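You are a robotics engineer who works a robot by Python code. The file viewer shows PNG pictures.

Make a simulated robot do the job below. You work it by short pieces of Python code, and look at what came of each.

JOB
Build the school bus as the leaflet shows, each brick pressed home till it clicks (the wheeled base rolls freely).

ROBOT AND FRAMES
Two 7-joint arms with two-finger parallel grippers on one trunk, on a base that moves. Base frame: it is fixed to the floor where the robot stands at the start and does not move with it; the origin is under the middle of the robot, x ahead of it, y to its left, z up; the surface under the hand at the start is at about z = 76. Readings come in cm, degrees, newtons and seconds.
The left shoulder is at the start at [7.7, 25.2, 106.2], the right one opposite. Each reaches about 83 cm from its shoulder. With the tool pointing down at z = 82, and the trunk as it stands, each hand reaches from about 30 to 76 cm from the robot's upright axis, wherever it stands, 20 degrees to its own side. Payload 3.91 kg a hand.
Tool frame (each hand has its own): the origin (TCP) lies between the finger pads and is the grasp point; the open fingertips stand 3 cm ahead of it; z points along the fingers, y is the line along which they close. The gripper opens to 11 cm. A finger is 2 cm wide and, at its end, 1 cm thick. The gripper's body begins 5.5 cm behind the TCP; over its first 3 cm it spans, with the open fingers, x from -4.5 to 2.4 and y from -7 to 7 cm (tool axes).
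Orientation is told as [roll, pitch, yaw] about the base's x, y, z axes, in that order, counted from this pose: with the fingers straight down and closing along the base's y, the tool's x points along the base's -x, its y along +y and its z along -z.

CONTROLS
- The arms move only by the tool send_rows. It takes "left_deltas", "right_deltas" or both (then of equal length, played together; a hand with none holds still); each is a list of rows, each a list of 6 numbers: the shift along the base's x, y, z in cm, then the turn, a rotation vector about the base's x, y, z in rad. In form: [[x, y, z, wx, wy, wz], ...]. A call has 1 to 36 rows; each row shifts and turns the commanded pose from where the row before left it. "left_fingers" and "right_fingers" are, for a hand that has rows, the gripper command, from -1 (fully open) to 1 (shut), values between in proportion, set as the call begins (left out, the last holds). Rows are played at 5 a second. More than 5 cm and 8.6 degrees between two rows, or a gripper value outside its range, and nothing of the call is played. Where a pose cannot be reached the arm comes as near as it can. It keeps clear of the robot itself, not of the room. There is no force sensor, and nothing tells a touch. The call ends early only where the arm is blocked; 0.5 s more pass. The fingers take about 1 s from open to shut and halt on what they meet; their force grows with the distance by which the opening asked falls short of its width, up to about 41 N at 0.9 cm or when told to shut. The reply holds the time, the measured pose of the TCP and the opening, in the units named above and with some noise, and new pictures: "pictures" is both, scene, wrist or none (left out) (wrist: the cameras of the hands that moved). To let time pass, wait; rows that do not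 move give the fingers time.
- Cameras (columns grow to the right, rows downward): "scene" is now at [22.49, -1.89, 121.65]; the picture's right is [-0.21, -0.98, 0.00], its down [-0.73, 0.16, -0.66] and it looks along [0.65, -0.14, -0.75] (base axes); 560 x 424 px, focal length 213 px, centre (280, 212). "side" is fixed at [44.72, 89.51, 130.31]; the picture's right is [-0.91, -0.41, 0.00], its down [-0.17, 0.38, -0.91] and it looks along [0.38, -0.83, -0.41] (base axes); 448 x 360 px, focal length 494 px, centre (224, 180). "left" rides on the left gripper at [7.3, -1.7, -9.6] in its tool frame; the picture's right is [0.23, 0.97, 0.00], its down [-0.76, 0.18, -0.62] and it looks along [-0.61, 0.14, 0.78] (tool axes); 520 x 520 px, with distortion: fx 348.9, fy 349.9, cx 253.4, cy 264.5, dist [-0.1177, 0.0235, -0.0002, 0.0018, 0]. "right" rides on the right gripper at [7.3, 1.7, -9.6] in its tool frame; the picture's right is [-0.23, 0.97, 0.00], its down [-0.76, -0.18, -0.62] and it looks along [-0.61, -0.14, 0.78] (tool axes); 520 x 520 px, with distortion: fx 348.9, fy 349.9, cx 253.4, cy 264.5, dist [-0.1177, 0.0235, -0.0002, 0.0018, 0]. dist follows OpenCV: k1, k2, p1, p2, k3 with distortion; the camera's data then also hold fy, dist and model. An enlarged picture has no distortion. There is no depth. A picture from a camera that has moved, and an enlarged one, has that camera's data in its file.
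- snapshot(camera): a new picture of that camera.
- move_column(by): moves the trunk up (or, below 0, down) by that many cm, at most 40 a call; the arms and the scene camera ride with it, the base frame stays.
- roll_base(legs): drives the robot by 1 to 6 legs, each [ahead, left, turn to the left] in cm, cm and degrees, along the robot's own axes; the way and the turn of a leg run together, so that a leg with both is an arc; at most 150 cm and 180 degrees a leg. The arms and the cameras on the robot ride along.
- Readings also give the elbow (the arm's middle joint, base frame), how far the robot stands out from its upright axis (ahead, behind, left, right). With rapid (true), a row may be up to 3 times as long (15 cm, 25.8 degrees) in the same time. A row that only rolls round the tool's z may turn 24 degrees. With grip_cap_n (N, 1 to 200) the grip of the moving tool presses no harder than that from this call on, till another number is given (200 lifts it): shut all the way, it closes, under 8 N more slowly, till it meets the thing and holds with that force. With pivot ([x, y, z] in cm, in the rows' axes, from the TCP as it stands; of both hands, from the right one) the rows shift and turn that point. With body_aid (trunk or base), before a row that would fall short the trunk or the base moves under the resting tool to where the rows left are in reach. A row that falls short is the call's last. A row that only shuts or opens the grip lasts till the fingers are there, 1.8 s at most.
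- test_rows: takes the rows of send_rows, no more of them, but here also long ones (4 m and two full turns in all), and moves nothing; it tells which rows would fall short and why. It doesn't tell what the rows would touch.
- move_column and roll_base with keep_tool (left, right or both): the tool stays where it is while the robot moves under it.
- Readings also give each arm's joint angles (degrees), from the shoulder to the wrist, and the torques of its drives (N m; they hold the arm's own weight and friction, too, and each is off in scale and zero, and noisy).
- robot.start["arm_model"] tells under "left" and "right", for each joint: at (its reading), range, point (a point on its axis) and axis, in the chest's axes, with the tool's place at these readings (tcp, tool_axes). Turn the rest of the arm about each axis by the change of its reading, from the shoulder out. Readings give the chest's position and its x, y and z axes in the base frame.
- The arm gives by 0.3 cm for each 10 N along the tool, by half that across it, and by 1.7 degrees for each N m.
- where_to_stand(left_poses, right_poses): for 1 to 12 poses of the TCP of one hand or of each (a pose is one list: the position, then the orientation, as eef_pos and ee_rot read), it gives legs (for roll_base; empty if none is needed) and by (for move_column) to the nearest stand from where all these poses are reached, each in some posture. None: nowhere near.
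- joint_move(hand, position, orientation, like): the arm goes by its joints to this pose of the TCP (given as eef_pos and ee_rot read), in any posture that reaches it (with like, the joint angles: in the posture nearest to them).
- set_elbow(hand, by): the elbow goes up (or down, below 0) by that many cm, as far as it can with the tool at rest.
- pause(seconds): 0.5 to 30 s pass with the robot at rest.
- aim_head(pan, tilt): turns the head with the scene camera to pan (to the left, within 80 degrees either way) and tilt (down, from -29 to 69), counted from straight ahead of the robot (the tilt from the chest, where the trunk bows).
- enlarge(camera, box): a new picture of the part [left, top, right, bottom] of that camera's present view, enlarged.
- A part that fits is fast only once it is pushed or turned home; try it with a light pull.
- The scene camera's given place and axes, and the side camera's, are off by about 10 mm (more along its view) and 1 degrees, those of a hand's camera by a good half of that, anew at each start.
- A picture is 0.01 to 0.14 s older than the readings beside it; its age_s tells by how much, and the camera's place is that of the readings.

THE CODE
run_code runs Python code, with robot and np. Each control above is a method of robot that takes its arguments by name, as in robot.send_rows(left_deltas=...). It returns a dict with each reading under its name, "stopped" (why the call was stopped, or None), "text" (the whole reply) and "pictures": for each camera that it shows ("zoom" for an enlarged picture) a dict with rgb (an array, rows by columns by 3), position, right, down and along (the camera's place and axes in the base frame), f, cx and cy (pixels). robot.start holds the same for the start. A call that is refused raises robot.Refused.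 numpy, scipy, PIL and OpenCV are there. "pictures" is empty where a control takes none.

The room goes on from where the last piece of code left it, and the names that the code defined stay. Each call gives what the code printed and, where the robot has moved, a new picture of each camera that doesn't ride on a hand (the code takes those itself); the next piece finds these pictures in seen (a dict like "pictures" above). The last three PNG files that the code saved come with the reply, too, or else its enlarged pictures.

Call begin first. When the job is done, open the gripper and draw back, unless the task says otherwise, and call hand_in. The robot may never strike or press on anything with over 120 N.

Request:
begin()

```text
The code runs in /workdir/runs/start0.
time_s: 0.0
left_eef_pos: [40.01, 43.77, 103.2]
left_ee_rot: [0.0, 0.0, 0.0]
left_grip_width: 11.01
left_joint angles: [28.8, 114.4, 15.3, 112.4, 116.8, -90.6, 26.5]
left_joint torques: [7.87, 15.55, 4.7, -2.4, -0.16, 0.1, -0.11]
left_elbow: [11.39, 55.26, 120.28]
right_eef_pos: [43.3, -27.55, 104.18]
right_ee_rot: [0.1, -0.2, 0.0]
right_grip_width: 11.04
right_joint angles: [5.8, 133.3, 40.8, 115.0, 127.1, -79.6, 46.5]
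right_joint torques: [11.0, 7.43, 6.03, -4.64, 0.08, -0.07, 0.04]
right_elbow: [20.58, -48.11, 127.1]
trunk travel left (down, up): [-32.5, 18.9]
robot x, y, heading: [0.1, 0.27, 0.0]
stands out: [48.5, 31.1, 63.0, 56.1]
chest position: [6.05, -0.03, 107.33]
chest axes: [[0.8457, 0.0, -0.5337], [0.0, 1.0, 0.0], [0.5337, 0.0, 0.8457]]
head pan, tilt: [-12.4, 48.6]
at 0 s; pictures: scene, side
```

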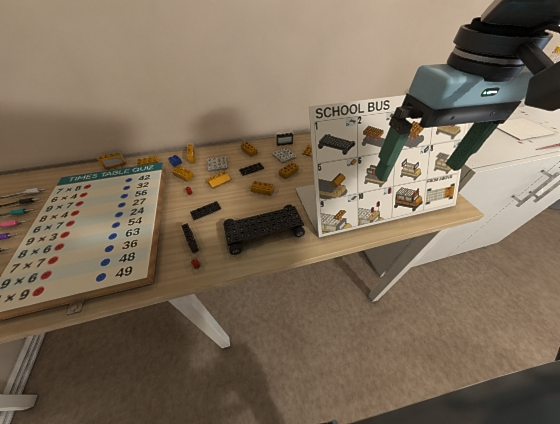

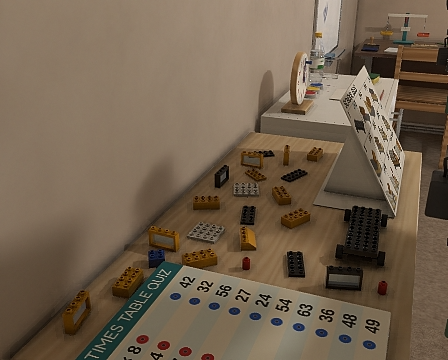

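```python
import numpy as np
from PIL import Image
print(robot.start.keys())
print(robot.start['arm_model'])
r=robot.enlarge(camera='scene',box=[300,85,470,245])
print(r['text'])
r=robot.enlarge(camera='scene',box=[90,120,320,280])
r=robot.enlarge(camera='side',box=[130,130,410,310])
```

```text
dict_keys(['stopped', 'text', 'time_s', 'left_eef_pos', 'left_ee_rot', 'left_grip_width', 'left_joint angles', 'left_joint torques', 'left_elbow', 'right_eef_pos', 'right_ee_rot', 'right_grip_width', 'right_joint angles', 'right_joint torques', 'right_elbow', 'trunk travel left (down, up)', 'robot x, y, heading', 'stands out', 'chest position', 'chest axes', 'head pan, tilt', 'pictures', 'arm_model'])
{'left': {'at': [28.8, 114.4, 15.32, 112.36, 116.82, -90.64, 26.54], 'range': [[-66.0, 170.0], [-23.0, 147.0], [-147.0, 147.0], [2.0, 144.0], [-164.0, 164.0], [-115.0, 115.0], [-172.0, 172.0]], 'point': [[2.0, 18.2, 0.0], [2.0, 25.2, 0.0], [0.01, 34.29, 3.61], [-2.43, 55.18, 14.07], [5.22, 53.18, 20.64], [20.89, 43.84, 30.81], [23.83, 43.84, 26.16]], 'axis': [[0.0, -1.0, 0.0], [0.8763, 0.0, 0.4817], [0.199, -0.9107, -0.362], [0.6546, 0.3985, -0.6425], [-0.7502, 0.4473, -0.4869], [-0.3786, -0.8944, -0.2383], [-0.5337, 0.0006, 0.8457]], 'slides': [False, False, False, False, False, False, False], 'tcp': [31.03, 43.83, 14.74], 'tool_axes': [[-0.8457, 0.0006, -0.5337], [0.0008, 1.0, -0.0002], [0.5337, -0.0006, -0.8457]]}, 'right': {'at': [5.84, 133.31, 40.76, 114.99, 127.12, -79.63, 46.53], 'range': [[-66.0, 170.0], [-23.0, 147.0], [-147.0, 147.0], [2.0, 144.0], [-164.0, 164.0], [-115.0, 115.0], [-172.0, 172.0]], 'point': [[2.0, -18.2, 0.0], [2.0, -25.2, 0.0], [1.3, -32.46, 6.81], [1.79, -48.07, 24.36], [9.07, -42.47, 28.98], [23.04, -27.57, 33.36], [25.98, -27.57, 28.71]], 'axis': [[0.0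, -1.0, 0.0], [-0.9948, 0.0, -0.1017], [-0.0698, -0.7276, 0.6824], [-0.7055, 0.5196, 0.4819], [0.6687, 0.7133, 0.2098], [0.6129, -0.6886, 0.3875], [0.5344, 0.0, -0.8452]], 'slides': [False, False, False, False, False, False, False], 'tcp': [33.19, -27.57, 17.3], 'tool_axes': [[-0.8452, 0.0009, -0.5344], [0.0008, 1.0, 0.0005], [0.5344, 0.0, -0.8452]]}}
2.65 times; it has an f, cx and cy of its own
at 0 s; pictures: 002_zoom.png, 003_zoom.png, 004_zoom.png
```

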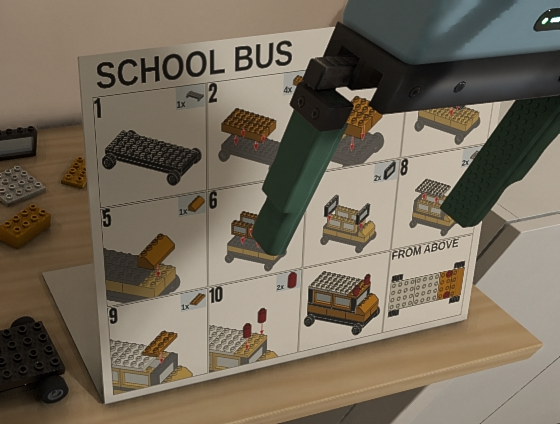

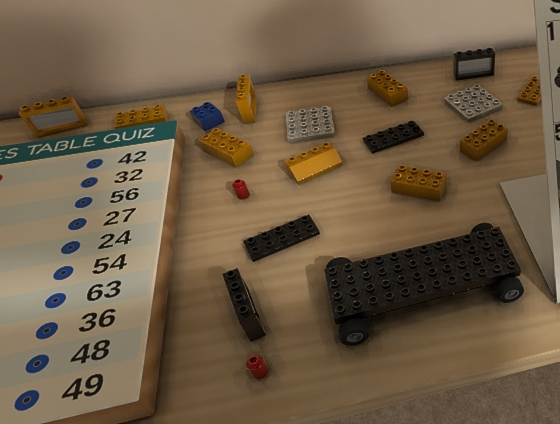

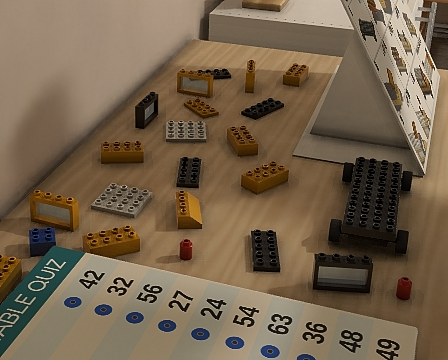

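```python
import cv2, time
from scipy.spatial.transform import Rotation as Rot
S=robot.start['pictures']
for k,v in S.items(): print(k,{a:b for a,b in v.items() if a!='rgb'})
def ray(p,u,v):
    if 'dist' in p and p['dist'] is not None:
        K=np.array([[p['f'],0,p['cx']],[0,p.get('fy',p['f']),p['cy']],[0,0,1.]])
        xy=cv2.undistortPoints(np.array([[[u,v]]],float),K,np.array(p['dist'],float))[0,0]
    else:
        xy=[(u-p['cx'])/p['f'],(v-p['cy'])/p.get('fy',p['f'])]
    d=xy[0]*np.array(p['right'])+xy[1]*np.array(p['down'])+np.array(p['along'])
    return np.array(p['position'],float),d/np.linalg.norm(d)
def hit(p,u,v,z=76):
    o,d=ray(p,u,v); return o+d*(z-o[2])/d[2]
for n,uv in dict(leafL=(320,237),leafR=(455,205),base=(263,232),edge=(200,290),edge2=(480,215),wall=(200,140),quiz=(160,165),quizf=(155,285)).items():
    print(n,hit(S['scene'],*uv).round(1))
```

```text
scene {'position': array([ 22.49,  -1.89, 121.65]), 'right': array([-0.2139, -0.9768,  0.    ]), 'down': array([-0.7326,  0.1604, -0.6615]), 'along': array([ 0.6462, -0.1415, -0.75  ]), 'f': 213.2, 'cx': 280.0, 'cy': 212.0, 'age_s': 0.021}
right {'position': array([ 36.15, -25.93, 113.76]), 'right': array([2.272e-01, 9.738e-01, 1.000e-04]), 'down': array([ 0.7616, -0.1778,  0.6233]), 'along': array([ 0.607 , -0.1415, -0.782 ]), 'f': 348.9, 'cx': 253.4, 'cy': 264.5, 'fy': 349.9, 'dist': array([-0.1177,  0.0235, -0.0002,  0.0018,  0.    ]), 'model': 'radial', 'age_s': 0.032}
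left {'position': array([ 32.93,  42.16, 112.7 ]), 'right': array([-2.263e-01,  9.741e-01, -2.000e-04]), 'down': array([0.7625, 0.1772, 0.6222]), 'along': array([ 0.6061,  0.1406, -0.7828]), 'f': 348.9, 'cx': 253.4, 'cy': 264.5, 'fy': 349.9, 'dist': array([-0.1177,  0.0235, -0.0002,  0.0018,  0.    ]), 'model': 'radial', 'age_s': 0.028}
side {'position': array([ 44.72,  89.51, 130.31]), 'right': array([-0.9102, -0.4141,  0.    ]), 'down': array([-0.1715,  0.3769, -0.9103]), 'along': array([ 0.377 , -0.8285, -0.414 ]), 'f': 494.5, 'cx': 224.0, 'cy': 180.0, 'age_s': 0.067}
leafL [ 51.2 -18.8  76. ]
leafR [ 53.5 -61.3  76. ]
base [55.9 -4.6 76. ]
edge [43.6 11.2 76. ]
edge2 [ 48.7 -65.4  76. ]
wall [106.9  12.9  76. ]
quiz [92.6 26.3 76. ]
quizf [46.8 20.8 76. ]
at 0 s; pictures: none, as the robot has not moved
```

```python
R0=np.diag([-1.,1,-1])
def RR(rpy): return Rot.from_euler('xyz',rpy,degrees=True).as_matrix()@R0
def rpy_of(R): return Rot.from_matrix(R@R0.T).as_euler('xyz',degrees=True)
last={'r':robot.start}
def upd(r):
    if 'left_eef_pos' in r: last['r']=r
    return r
def pose(h):
    r=last['r']; return np.array(r[h+'_eef_pos'],float),RR(r[h+'_ee_rot'])
def mkrows(p0,Ra,p1,Rb,step=4.0,astep=7.5,nmin=1):
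    d=np.array(p1,float)-p0; w=Rot.from_matrix(Rb@Ra.T).as_rotvec()
    n=int(max(nmin,np.ceil(np.linalg.norm(d)/step),np.ceil(np.degrees(np.linalg.norm(w))/astep)))
    return [list(map(float,np.r_[d/n,w/n])) for _ in range(n)]
def send(h,rows,fingers=None,**kw):
    a={h+'_deltas':rows}
    if fingers is not None: a[h+'_fingers']=float(fingers)
    a.update(kw)
    r=upd(robot.send_rows(**a))
    if r['stopped']: print('STOPPED',r['stopped'])
    return r
def st(h):
    r=last['r']; print(h,r[h+'_eef_pos'],r[h+'_ee_rot'],'w',r[h+'_grip_width'],'q',r[h+'_joint angles'],'t',r['time_s'])
def go(h,p=None,rpy=None,step=4.0,astep=7.5,fingers=None,**kw):
    p0,Ra=pose(h)
    p1=p0 if p is None else np.array(p,float)
    Rb=Ra if rpy is None else (RR(rpy) if np.ndim(rpy)==1 else rpy)
    rows=mkrows(p0,Ra,p1,Rb,step,astep)
    for i in range(0,len(rows),36):
        r=send(h,rows[i:i+36],fingers,**kw)
        if r['stopped']: break
    return r
def test(h,p,rpy):
    p0,Ra=pose(h); Rb=RR(rpy) if np.ndim(rpy)==1 else rpy
    w=Rot.from_matrix(Rb@Ra.T).as_rotvec()
    return robot.test_rows(**{h+'_deltas':[list(map(float,np.r_[np.array(p)-p0,w]))]})['text']
cnt=[0]
def save(img,name=None):
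    cnt[0]+=1
    fn=name or f'im{cnt[0]:04d}.png'
    Image.fromarray(np.asarray(img).astype(np.uint8)).save(fn); return fn
def snap(c):
    r=robot.snapshot(camera=c); return r['pictures'][c]
def zoom(c,box):
    r=robot.enlarge(camera=c,box=[int(round(b)) for b in box]); return r['pictures']['zoom']
print(test('right',[36,-42,102],[0,-25,0]))
r=go('right',[36,-42,104],[0,-25,0]); print(r['text'])
p=snap('right'); save(p['rgb'])
```

```text
every row is in reach
time_s: 1.7
left_eef_pos: [40.03, 43.79, 103.2]
left_ee_rot: [-0.1, 0.0, 0.0]
left_grip_width: 11.01
left_joint angles: [28.9, 114.4, 15.4, 112.3, 116.9, -90.8, 26.5]
left_joint torques: [7.23, 15.84, 4.72, -1.81, -0.18, 0.13, -0.11]
left_elbow: [11.38, 55.16, 120.27]
right_eef_pos: [36.1, -42.19, 104.04]
right_ee_rot: [-0.1, -25.0, -0.1]
right_grip_width: 11.04
right_joint angles: [36.3, 78.4, 38.0, 134.3, 93.7, -109.4, 39.2]
right_joint torques: [5.48, 14.74, 4.94, -1.72, -0.29, 0.23, -0.02]
right_elbow: [10.4, -58.16, 101.32]
right joints allow a turn about the tool's z of: [130.0, -210.0]
trunk travel left (down, up): [-32.5, 18.9]
robot x, y, heading: [0.1, 0.27, 0.0]
stands out: [45.1, 31.2, 63.0, 65.5]
chest position: [5.97, -0.01, 107.19]
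chest axes: [[0.8451, 0.0, -0.5346], [0.0, 1.0, -0.0001], [0.5346, 0.0001, 0.8451]]
head pan, tilt: [-12.3, 48.6]
at 2 s; pictures: scene, side, im0001.png
```

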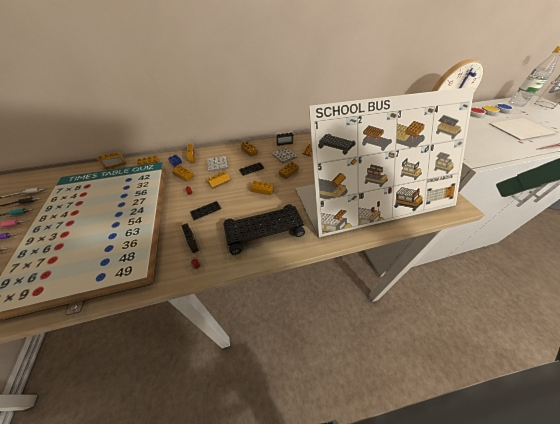

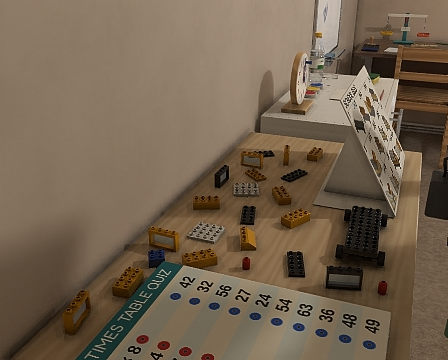

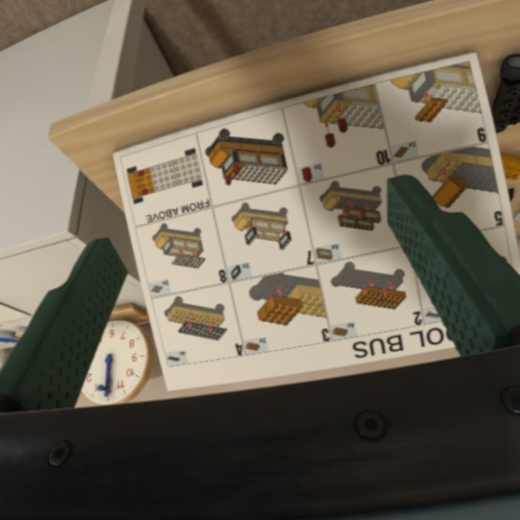

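```python
def big(img,s=2): return cv2.resize(img,None,fx=s,fy=s,interpolation=cv2.INTER_CUBIC)
z=zoom('scene',[310,105,402,175]); save(big(z['rgb']))
z=zoom('scene',[385,95,477,165]); save(big(z['rgb']))
z=zoom('scene',[312,160,404,232]); save(big(z['rgb']))
```

```text
at 2 s; pictures: im0002.png, im0003.png, im0004.png
```

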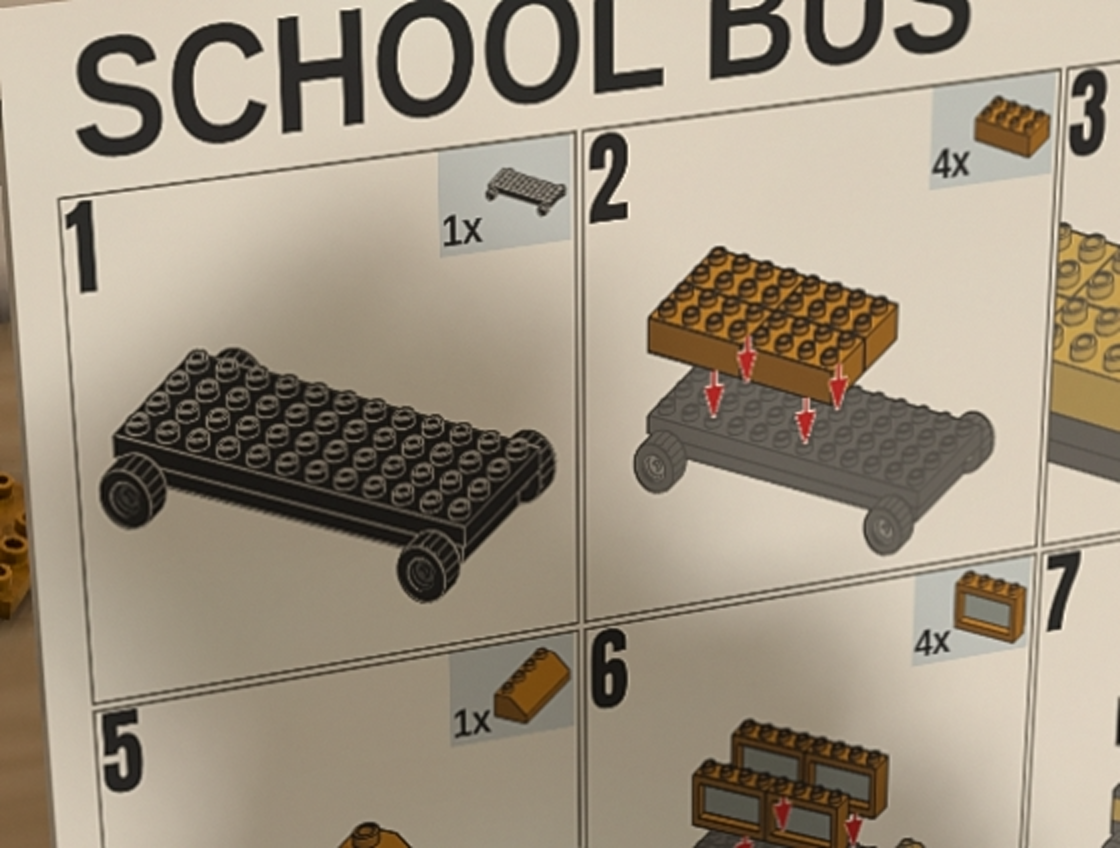

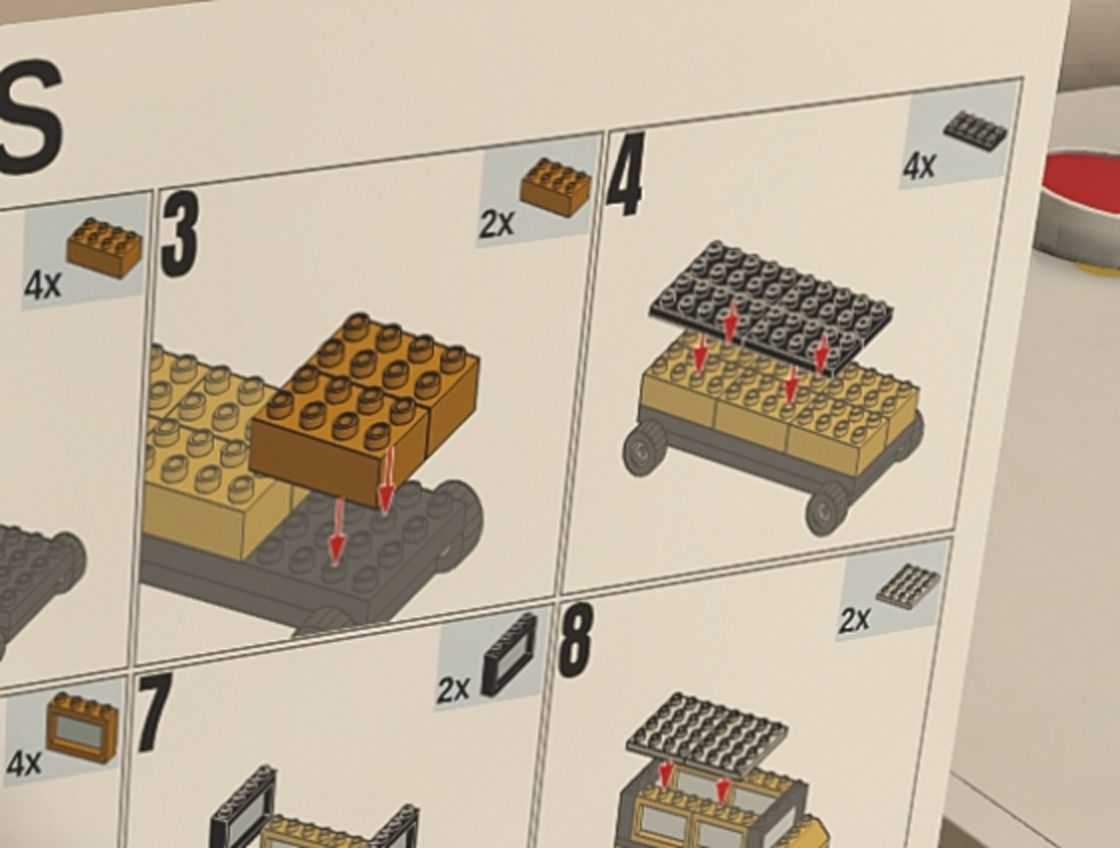

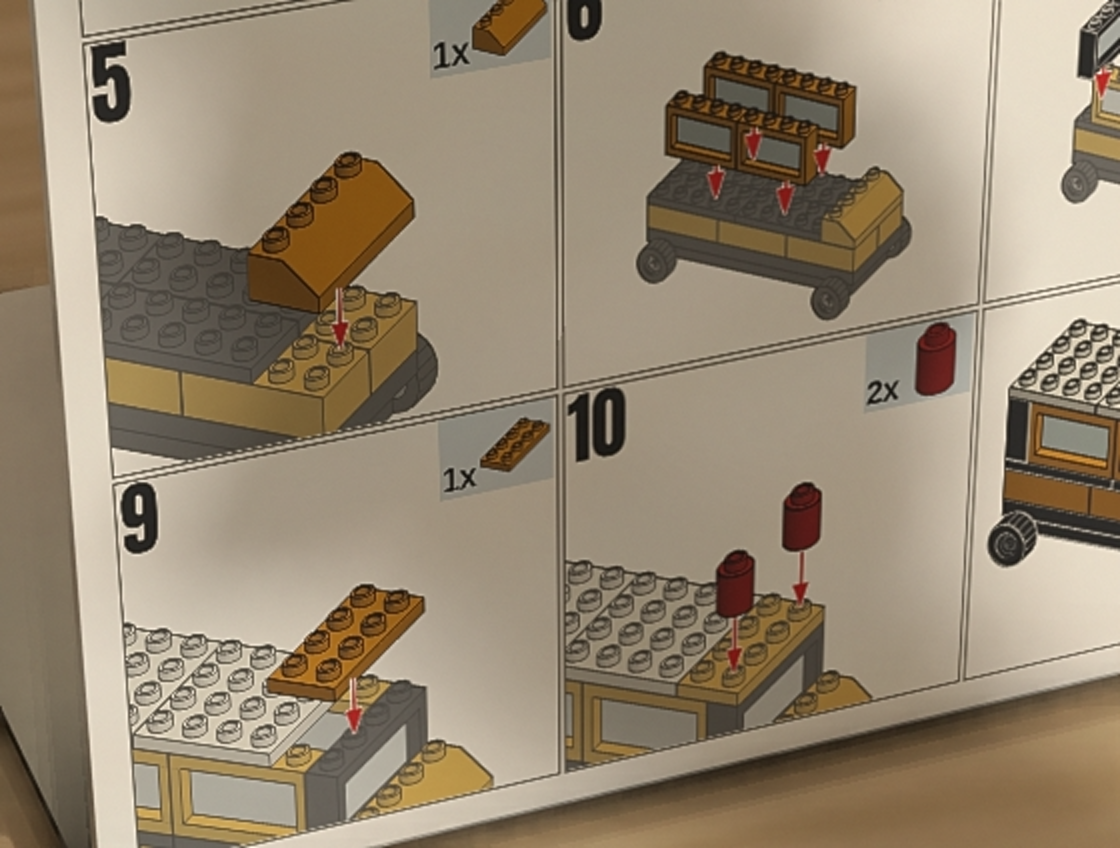

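```python
z=zoom('scene',[385,143,470,215]); save(big(z['rgb']))
z=zoom('right',[110,120,300,270]); save(big(z['rgb'][::-1,::-1]))
z=zoom('right',[140,195,330,365]); save(big(z['rgb'][::-1,::-1]))
```

```text
at 2 s; pictures: im0005.png, im0006.png, im0007.png
```

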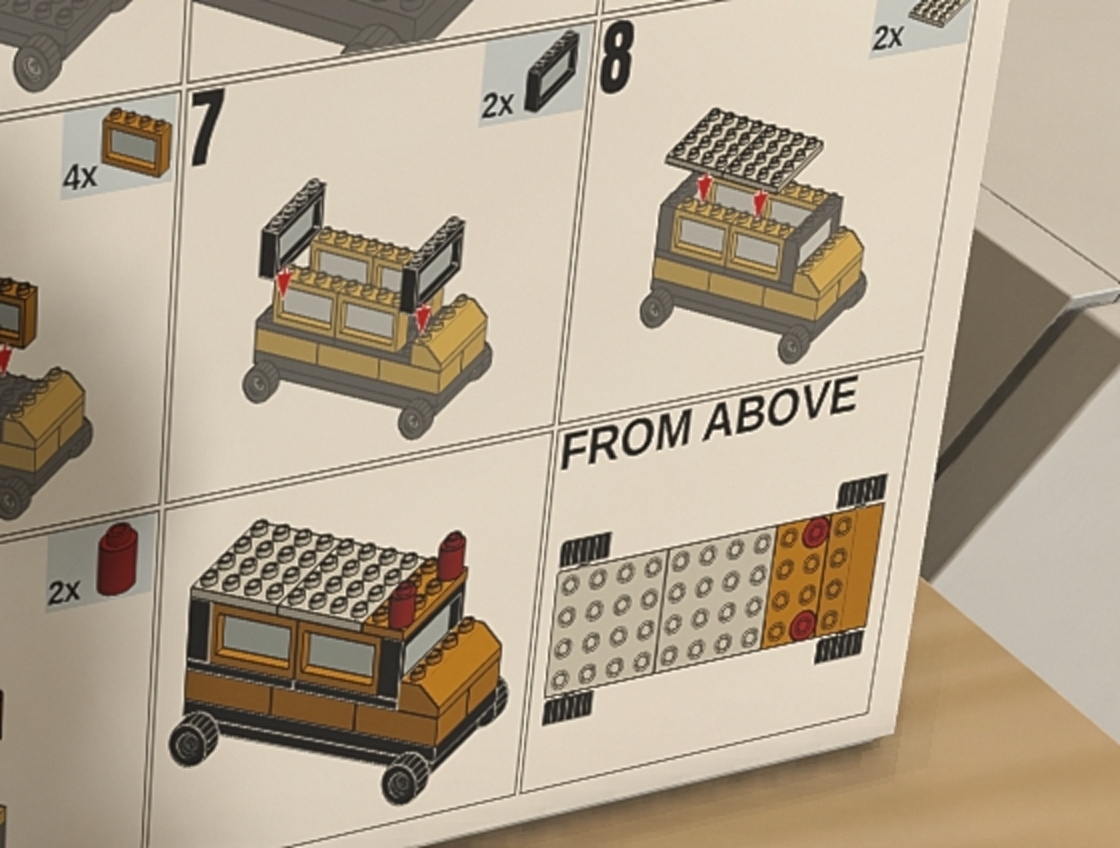

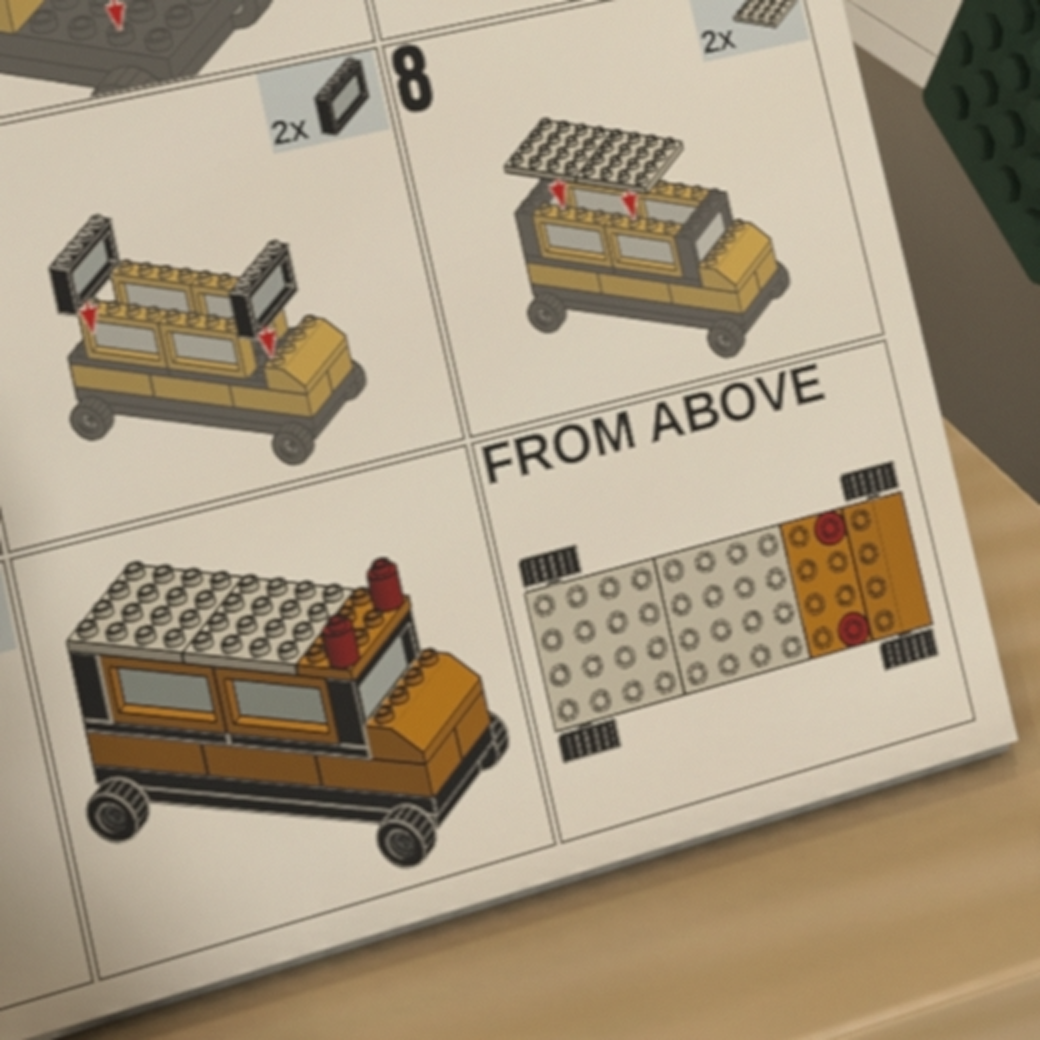

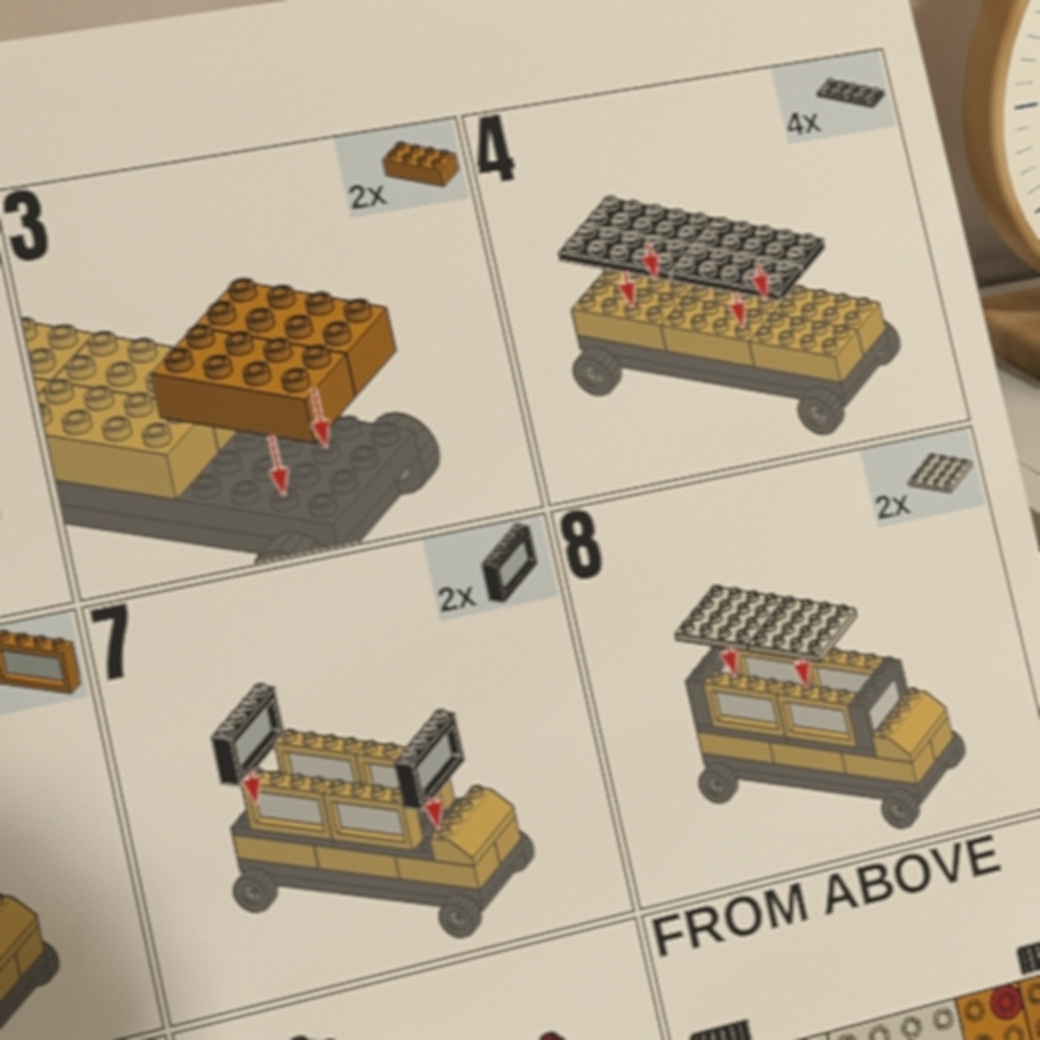

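```python
r=upd(robot.aim_head(pan=0,tilt=36)); print(r['text'])
P0=r['pictures']['scene']; print({a:b for a,b in P0.items() if a!='rgb'})
Z1=zoom('scene',[130,170,270,276]); save(big(Z1['rgb']))
Z2=zoom('scene',[250,170,390,276]); save(big(Z2['rgb']))
Z3=zoom('scene',[210,235,370,356]); save(big(Z3['rgb']))
```

```text
time_s: 2.9
left_eef_pos: [40.01, 43.77, 103.2]
left_ee_rot: [0.0, 0.0, 0.0]
left_grip_width: 11.01
left_joint angles: [28.9, 114.5, 15.4, 112.3, 116.9, -90.8, 26.5]
left_joint torques: [7.91, 15.14, 4.42, -1.96, -0.17, 0.11, -0.07]
left_elbow: [11.46, 55.23, 120.32]
right_eef_pos: [36.07, -42.22, 104.06]
right_ee_rot: [-0.1, -25.0, -0.1]
right_grip_width: 11.04
right_joint angles: [36.3, 78.5, 38.1, 134.3, 93.7, -109.4, 39.2]
right_joint torques: [5.39, 14.31, 4.73, -1.76, -0.23, 0.23, 0.02]
right_elbow: [10.56, -57.9, 101.6]
trunk travel left (down, up): [-32.5, 18.9]
robot x, y, heading: [0.1, 0.27, 0.0]
stands out: [45.1, 31.2, 63.0, 65.5]
chest position: [5.96, -0.02, 107.18]
chest axes: [[0.8451, 0.0, -0.5346], [0.0, 1.0, 0.0], [0.5346, 0.0, 0.8451]]
head pan, tilt: [0.0, 35.9]
{'position': array([ 23.88,  -0.  , 123.63]), 'right': array([-5.e-04, -1.e+00,  0.e+00]), 'down': array([-5.866e-01,  3.000e-04, -8.099e-01]), 'along': array([ 8.099e-01, -4.000e-04, -5.866e-01]), 'f': 213.2, 'cx': 280.0, 'cy': 212.0, 'age_s': 0.045}
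at 3 s; pictures: scene, side, im0008.png, im0009.png, im0010.png
```

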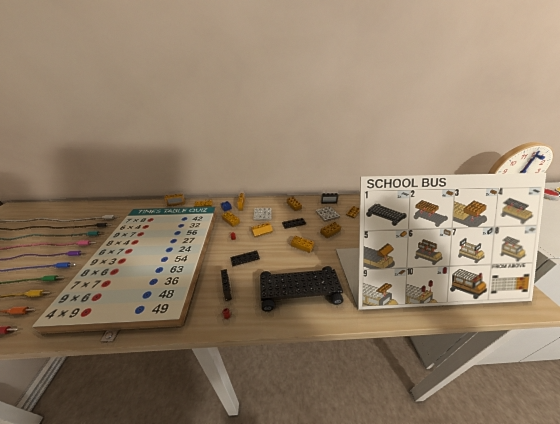

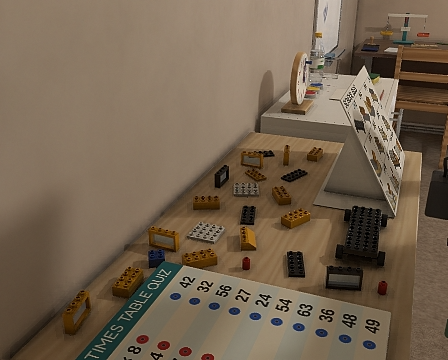

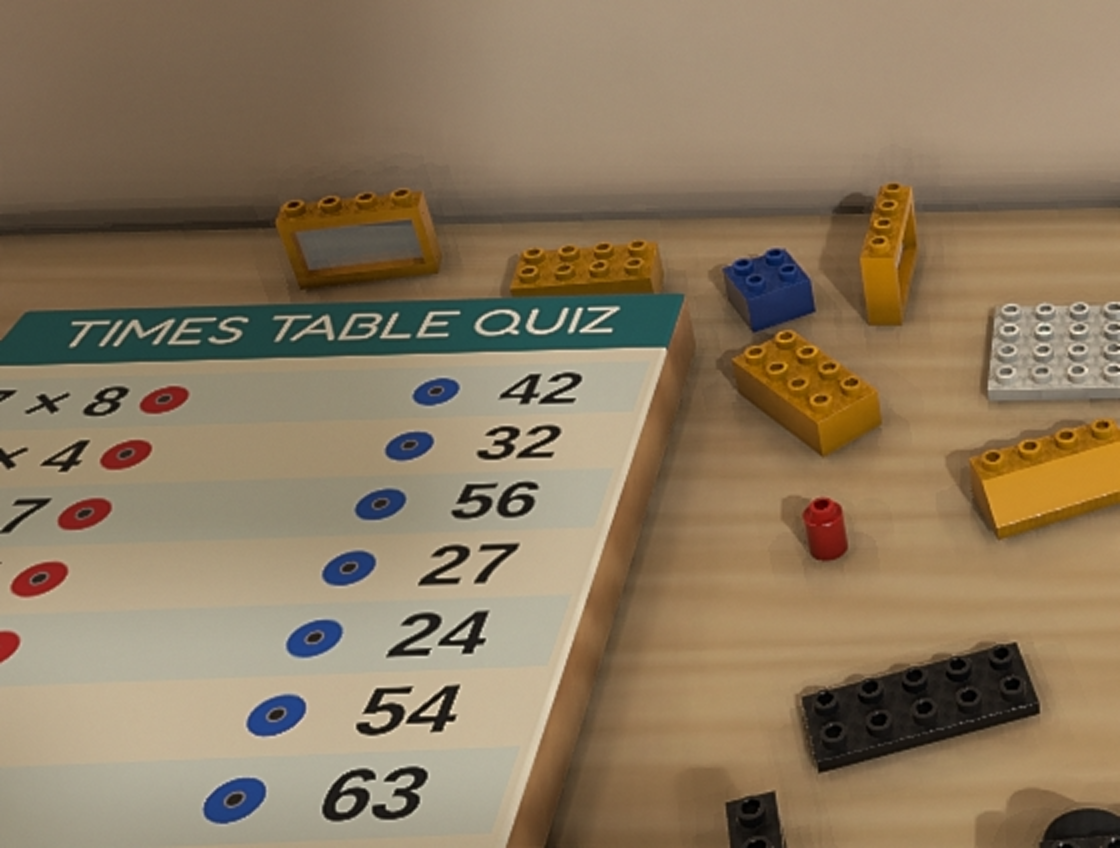

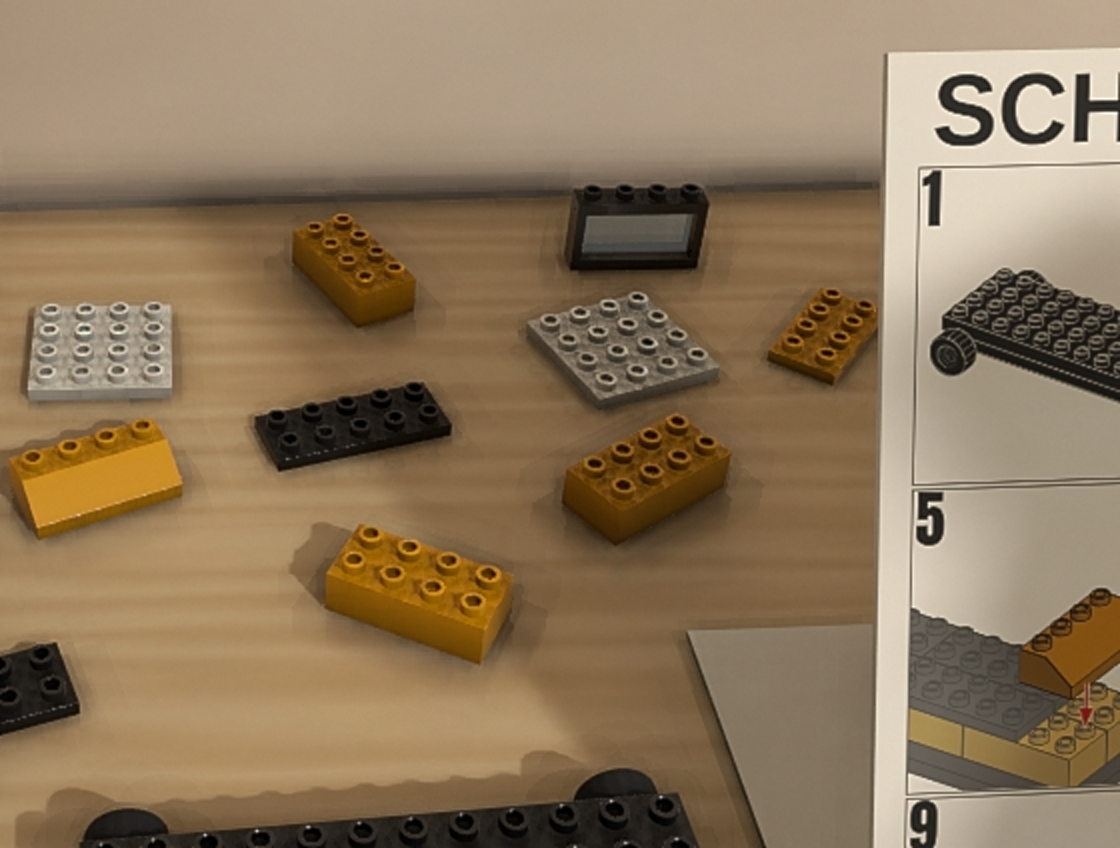

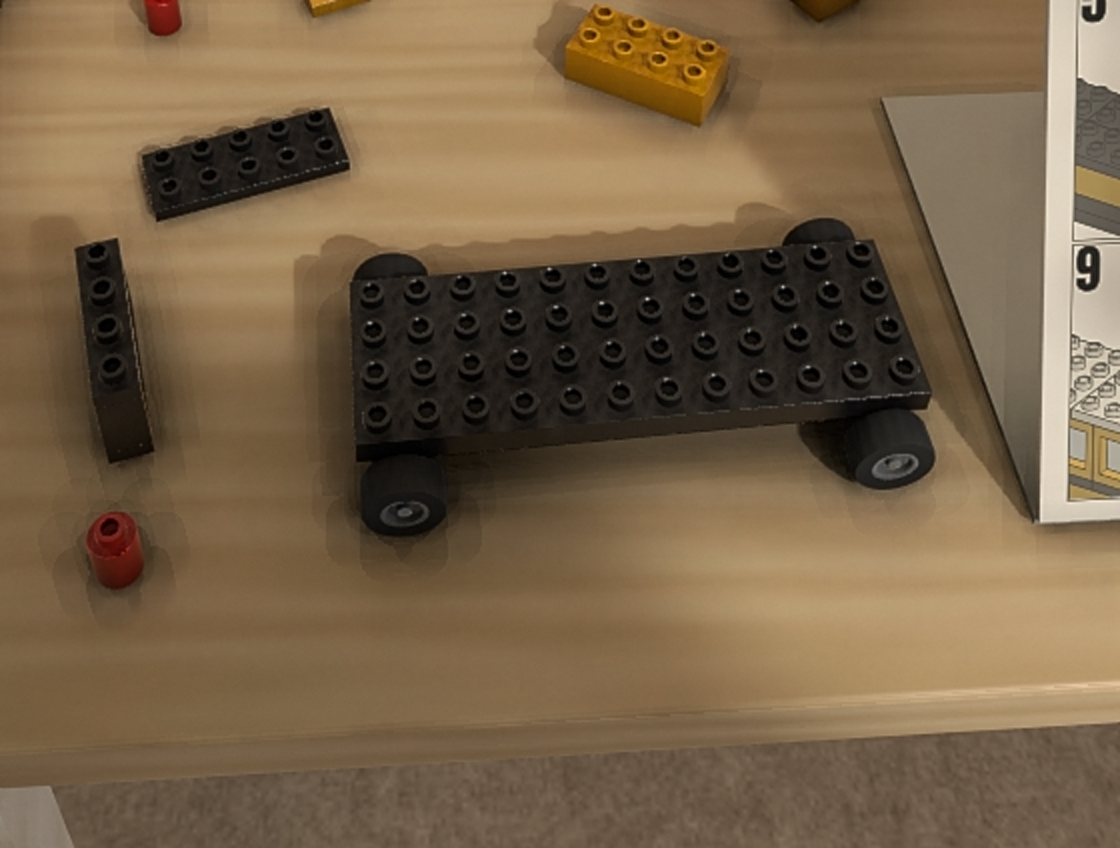

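```python
Z4=zoom('side',[200,130,340,235]); save(big(Z4['rgb']))
Z5=zoom('side',[40,200,240,350]); save(big(Z5['rgb']))
Z6=zoom('side',[300,190,420,300]); save(big(Z6['rgb']))
def H2(Z,u,v,z): return hit(Z,(u+.5)/2-.5,(v+.5)/2-.5,z).round(1)
for n,Z,u,v,z in [('winY1',Z1,348,200,80.3),('Y1',Z1,585,260,78.3),('blue',Z1,765,268,78.3),('winY2',Z1,885,214,80.3),('Y2',Z1,803,367,78.3),('red1',Z1,823,505,78.3),('K1',Z1,920,693,77),
 ('W1',Z2,101,340,77),('slope',Z2,88,440,78.3),('Y3',Z2,353,247,78.3),('K2',Z2,353,415,77),('Y4',Z2,420,567,78.3),('Y5',Z2,650,453,78.3),('W2',Z2,622,336,77),('winK1',Z2,640,189,80.3),('Yplate',Z2,828,323,77),
 ('winK2',Z3,104,306,80.3),('red2',Z3,110,527,78.3),('b00',Z3,371,292,79.5),('b01',Z3,377,412,79.5),('b10',Z3,861,251,79.5),('b11',Z3,904,367,79.5),('wheel',Z3,405,530,76),('edge',Z3,600,715,76),('leaf',Z3,1035,520,76),('leafback',Z3,882,98,76),('wall',Z2,400,205,76)]:
    print(n,H2(Z,u,v,z))
```

```text
winY1 [95.1 41.5 80.3]
Y1 [92.8 29.7 78.3]
blue [92.1 20.9 78.3]
winY2 [93.7 15.1 80.3]
Y2 [84.2 17.5 78.3]
red1 [75.  15.  78.3]
K1 [66.3 10.1 77. ]
W1 [88.   6.5 77. ]
slope [79.1  6.3 78.3]
Y3 [93.9 -5.5 78.3]
K2 [82.4 -5.  77. ]
Y4 [71.5 -6.9 78.3]
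Y5 [ 78.2 -17.   78.3]
W2 [ 88.3 -17.8  77. ]
winK1 [ 96.1 -19.7  80.3]
Yplate [ 89.3 -27.7  77. ]
winK2 [56.2 13.3 80.3]
red2 [49.4 12.  78.3]
b00 [57.4  4.2 79.5]
b01 [52.7  3.7 79.5]
b10 [ 59.2 -13.5  79.5]
b11 [ 54.4 -14.   79.5]
wheel [50.6  2.8 76. ]
edge [44.8 -3.3 76. ]
leaf [ 50.9 -18.2  76. ]
leafback [ 70.3 -17.2  76. ]
wall [101.6  -8.5  76. ]
at 3 s; pictures: im0011.png, im0012.png, im0013.png
```

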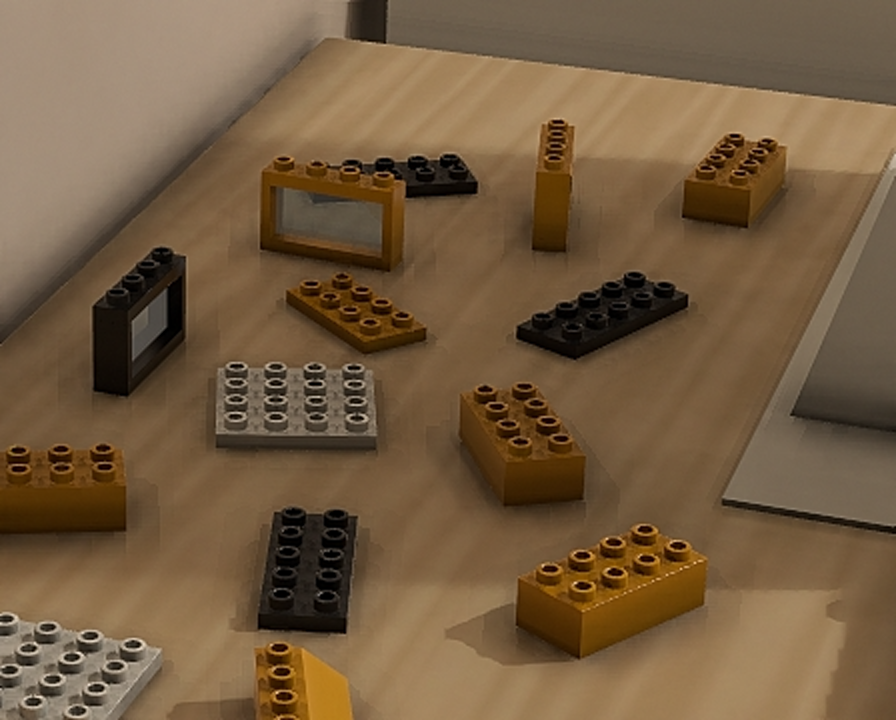

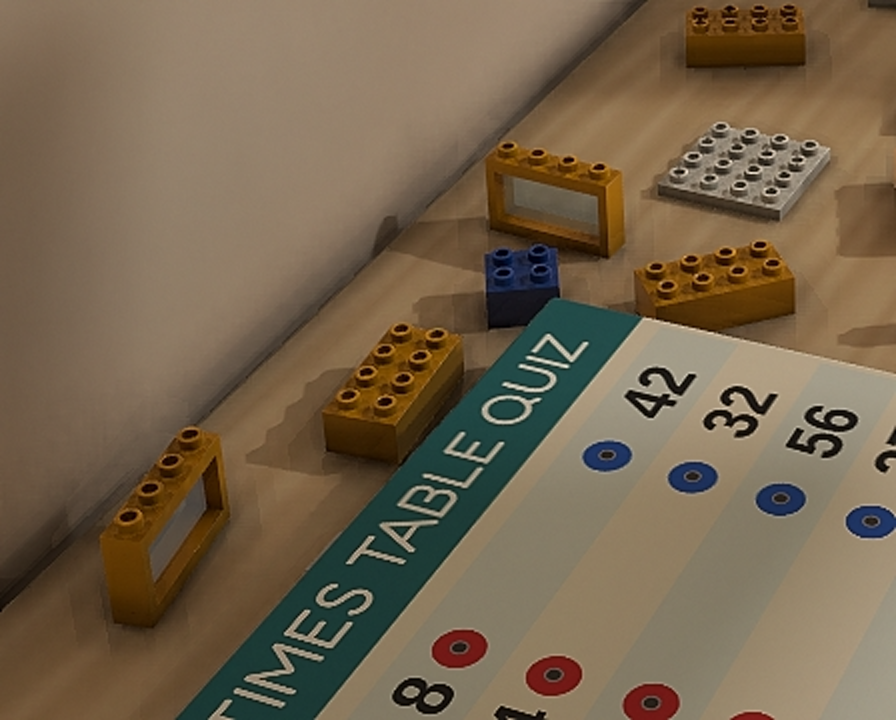

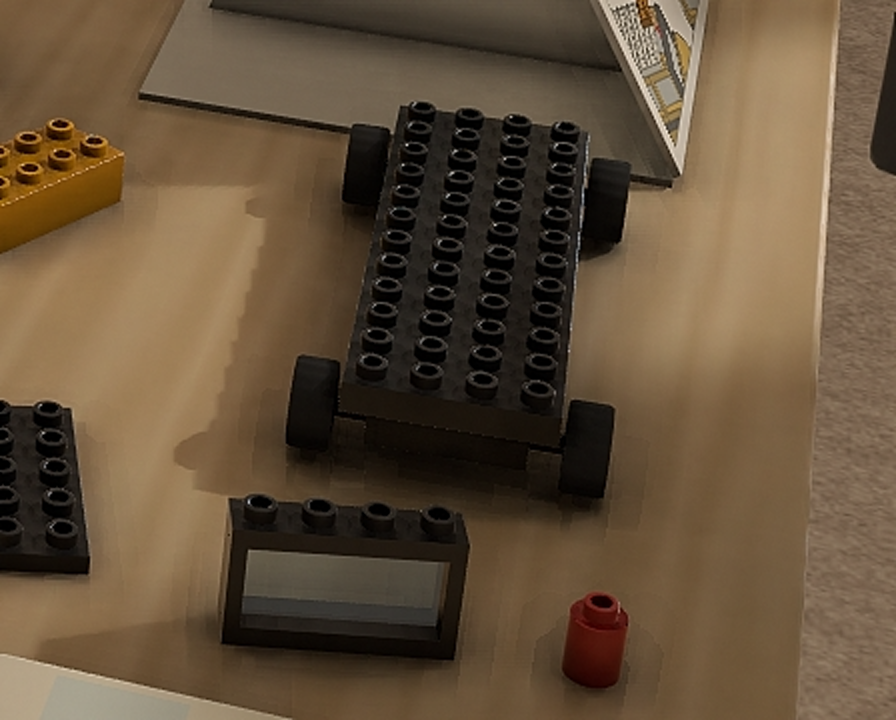

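```python
for n,Z,u,v,z in [('winY3',Z4,333,171,80.3),('winY4',Z4,557,142,80.3),('Y6',Z4,738,157,78.3),('K3',Z4,603,305,77),('K4',Z4,390,168,77),('Yplate',Z4,356,305,77),('W2',Z4,295,393,77),('Y5',Z4,522,416,78.3),('Y4',Z4,614,561,78.3),('winK1',Z4,140,277,80.3),('leafback',Z4,723,503,76),('corner',Z4,325,40,76),
  ('winY1',Z5,160,477,80.3),('Y1',Z5,392,369,78.3)]:
    print(n,H2(Z,u,v,z))
for h,pp in [('left',[95,41,82]),('left',[93,15,82]),('left',[94,-5,82]),('right',[94,-5,82]),('right',[92,-46,82]),('right',[78,-42,82]),('right',[56,-4,82]),('left',[56,-4,82])]:
    print(h,pp,robot.where_to_stand(**{h+'_poses':[pp+[0,0,0]]})['text'])
```

```text
winY3 [ 90.7 -30.3  80.3]
winY4 [ 83.  -37.8  80.3]
Y6 [ 76.4 -44.4  78.3]
K3 [ 77.8 -28.6  77. ]
K4 [ 91.5 -39.7  77. ]
Yplate [ 87.2 -24.3  77. ]
W2 [ 86.3 -15.3  77. ]
Y5 [ 76.7 -14.4  78.3]
Y4 [70.2 -4.7 78.3]
winK1 [ 93.5 -16.3  80.3]
leafback [ 68.9 -15.   76. ]
corner [102.  -58.1  76. ]
winY1 [92.5 41.4 80.3]
Y1 [90.5 30.4 78.3]
left [95, 41, 82] legs: [[37.5, -15.0, 0.0], [0.0, 0.0, -15.0]]
by: 0.0
left [93, 15, 82] legs: [[37.5, -15.0, 0.0]]
by: 0.0
left [94, -5, 82] legs: [[37.5, -15.0, 0.0]]
by: 0.0
right [94, -5, 82] legs: [[30.0, -15.0, 0.0], [0.0, 0.0, 30.0]]
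by: -10.0
right [92, -46, 82] legs: [[37.5, -15.0, 0.0]]
by: 0.0
right [78, -42, 82] legs: [[22.5, -7.5, 0.0]]
by: 0.0
right [56, -4, 82] legs: []
by: -10.0
left [56, -4, 82] legs: [[7.5, 0.0, 0.0]]
by: 0.0
at 3 s; pictures: scene, side
```

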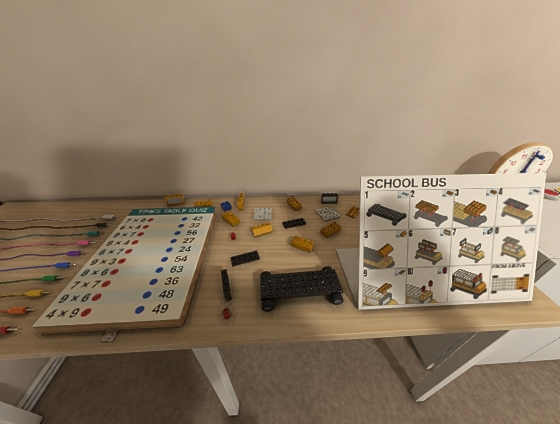

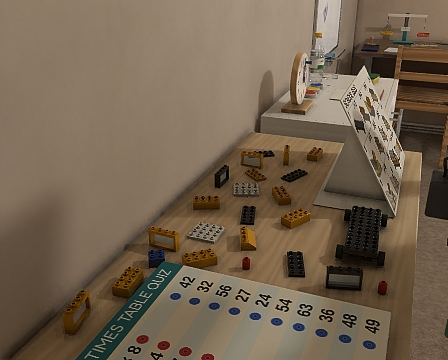

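```python
r=upd(robot.aim_head(pan=0,tilt=69)); P1=r['pictures']['scene']; print({a:b for a,b in P1.items() if a!='rgb'}); save(big(P1['rgb']))
p=snap('left'); save(p['rgb'])
```

```text
{'position': array([ 20.03,  -0.  , 118.88]), 'right': array([-5.e-04, -1.e+00,  0.e+00]), 'down': array([-9.324e-01,  4.000e-04, -3.614e-01]), 'along': array([ 3.614e-01, -2.000e-04, -9.324e-01]), 'f': 213.2, 'cx': 280.0, 'cy': 212.0, 'age_s': 0.03}
at 4 s; pictures: scene, side, im0014.png, im0015.png
```

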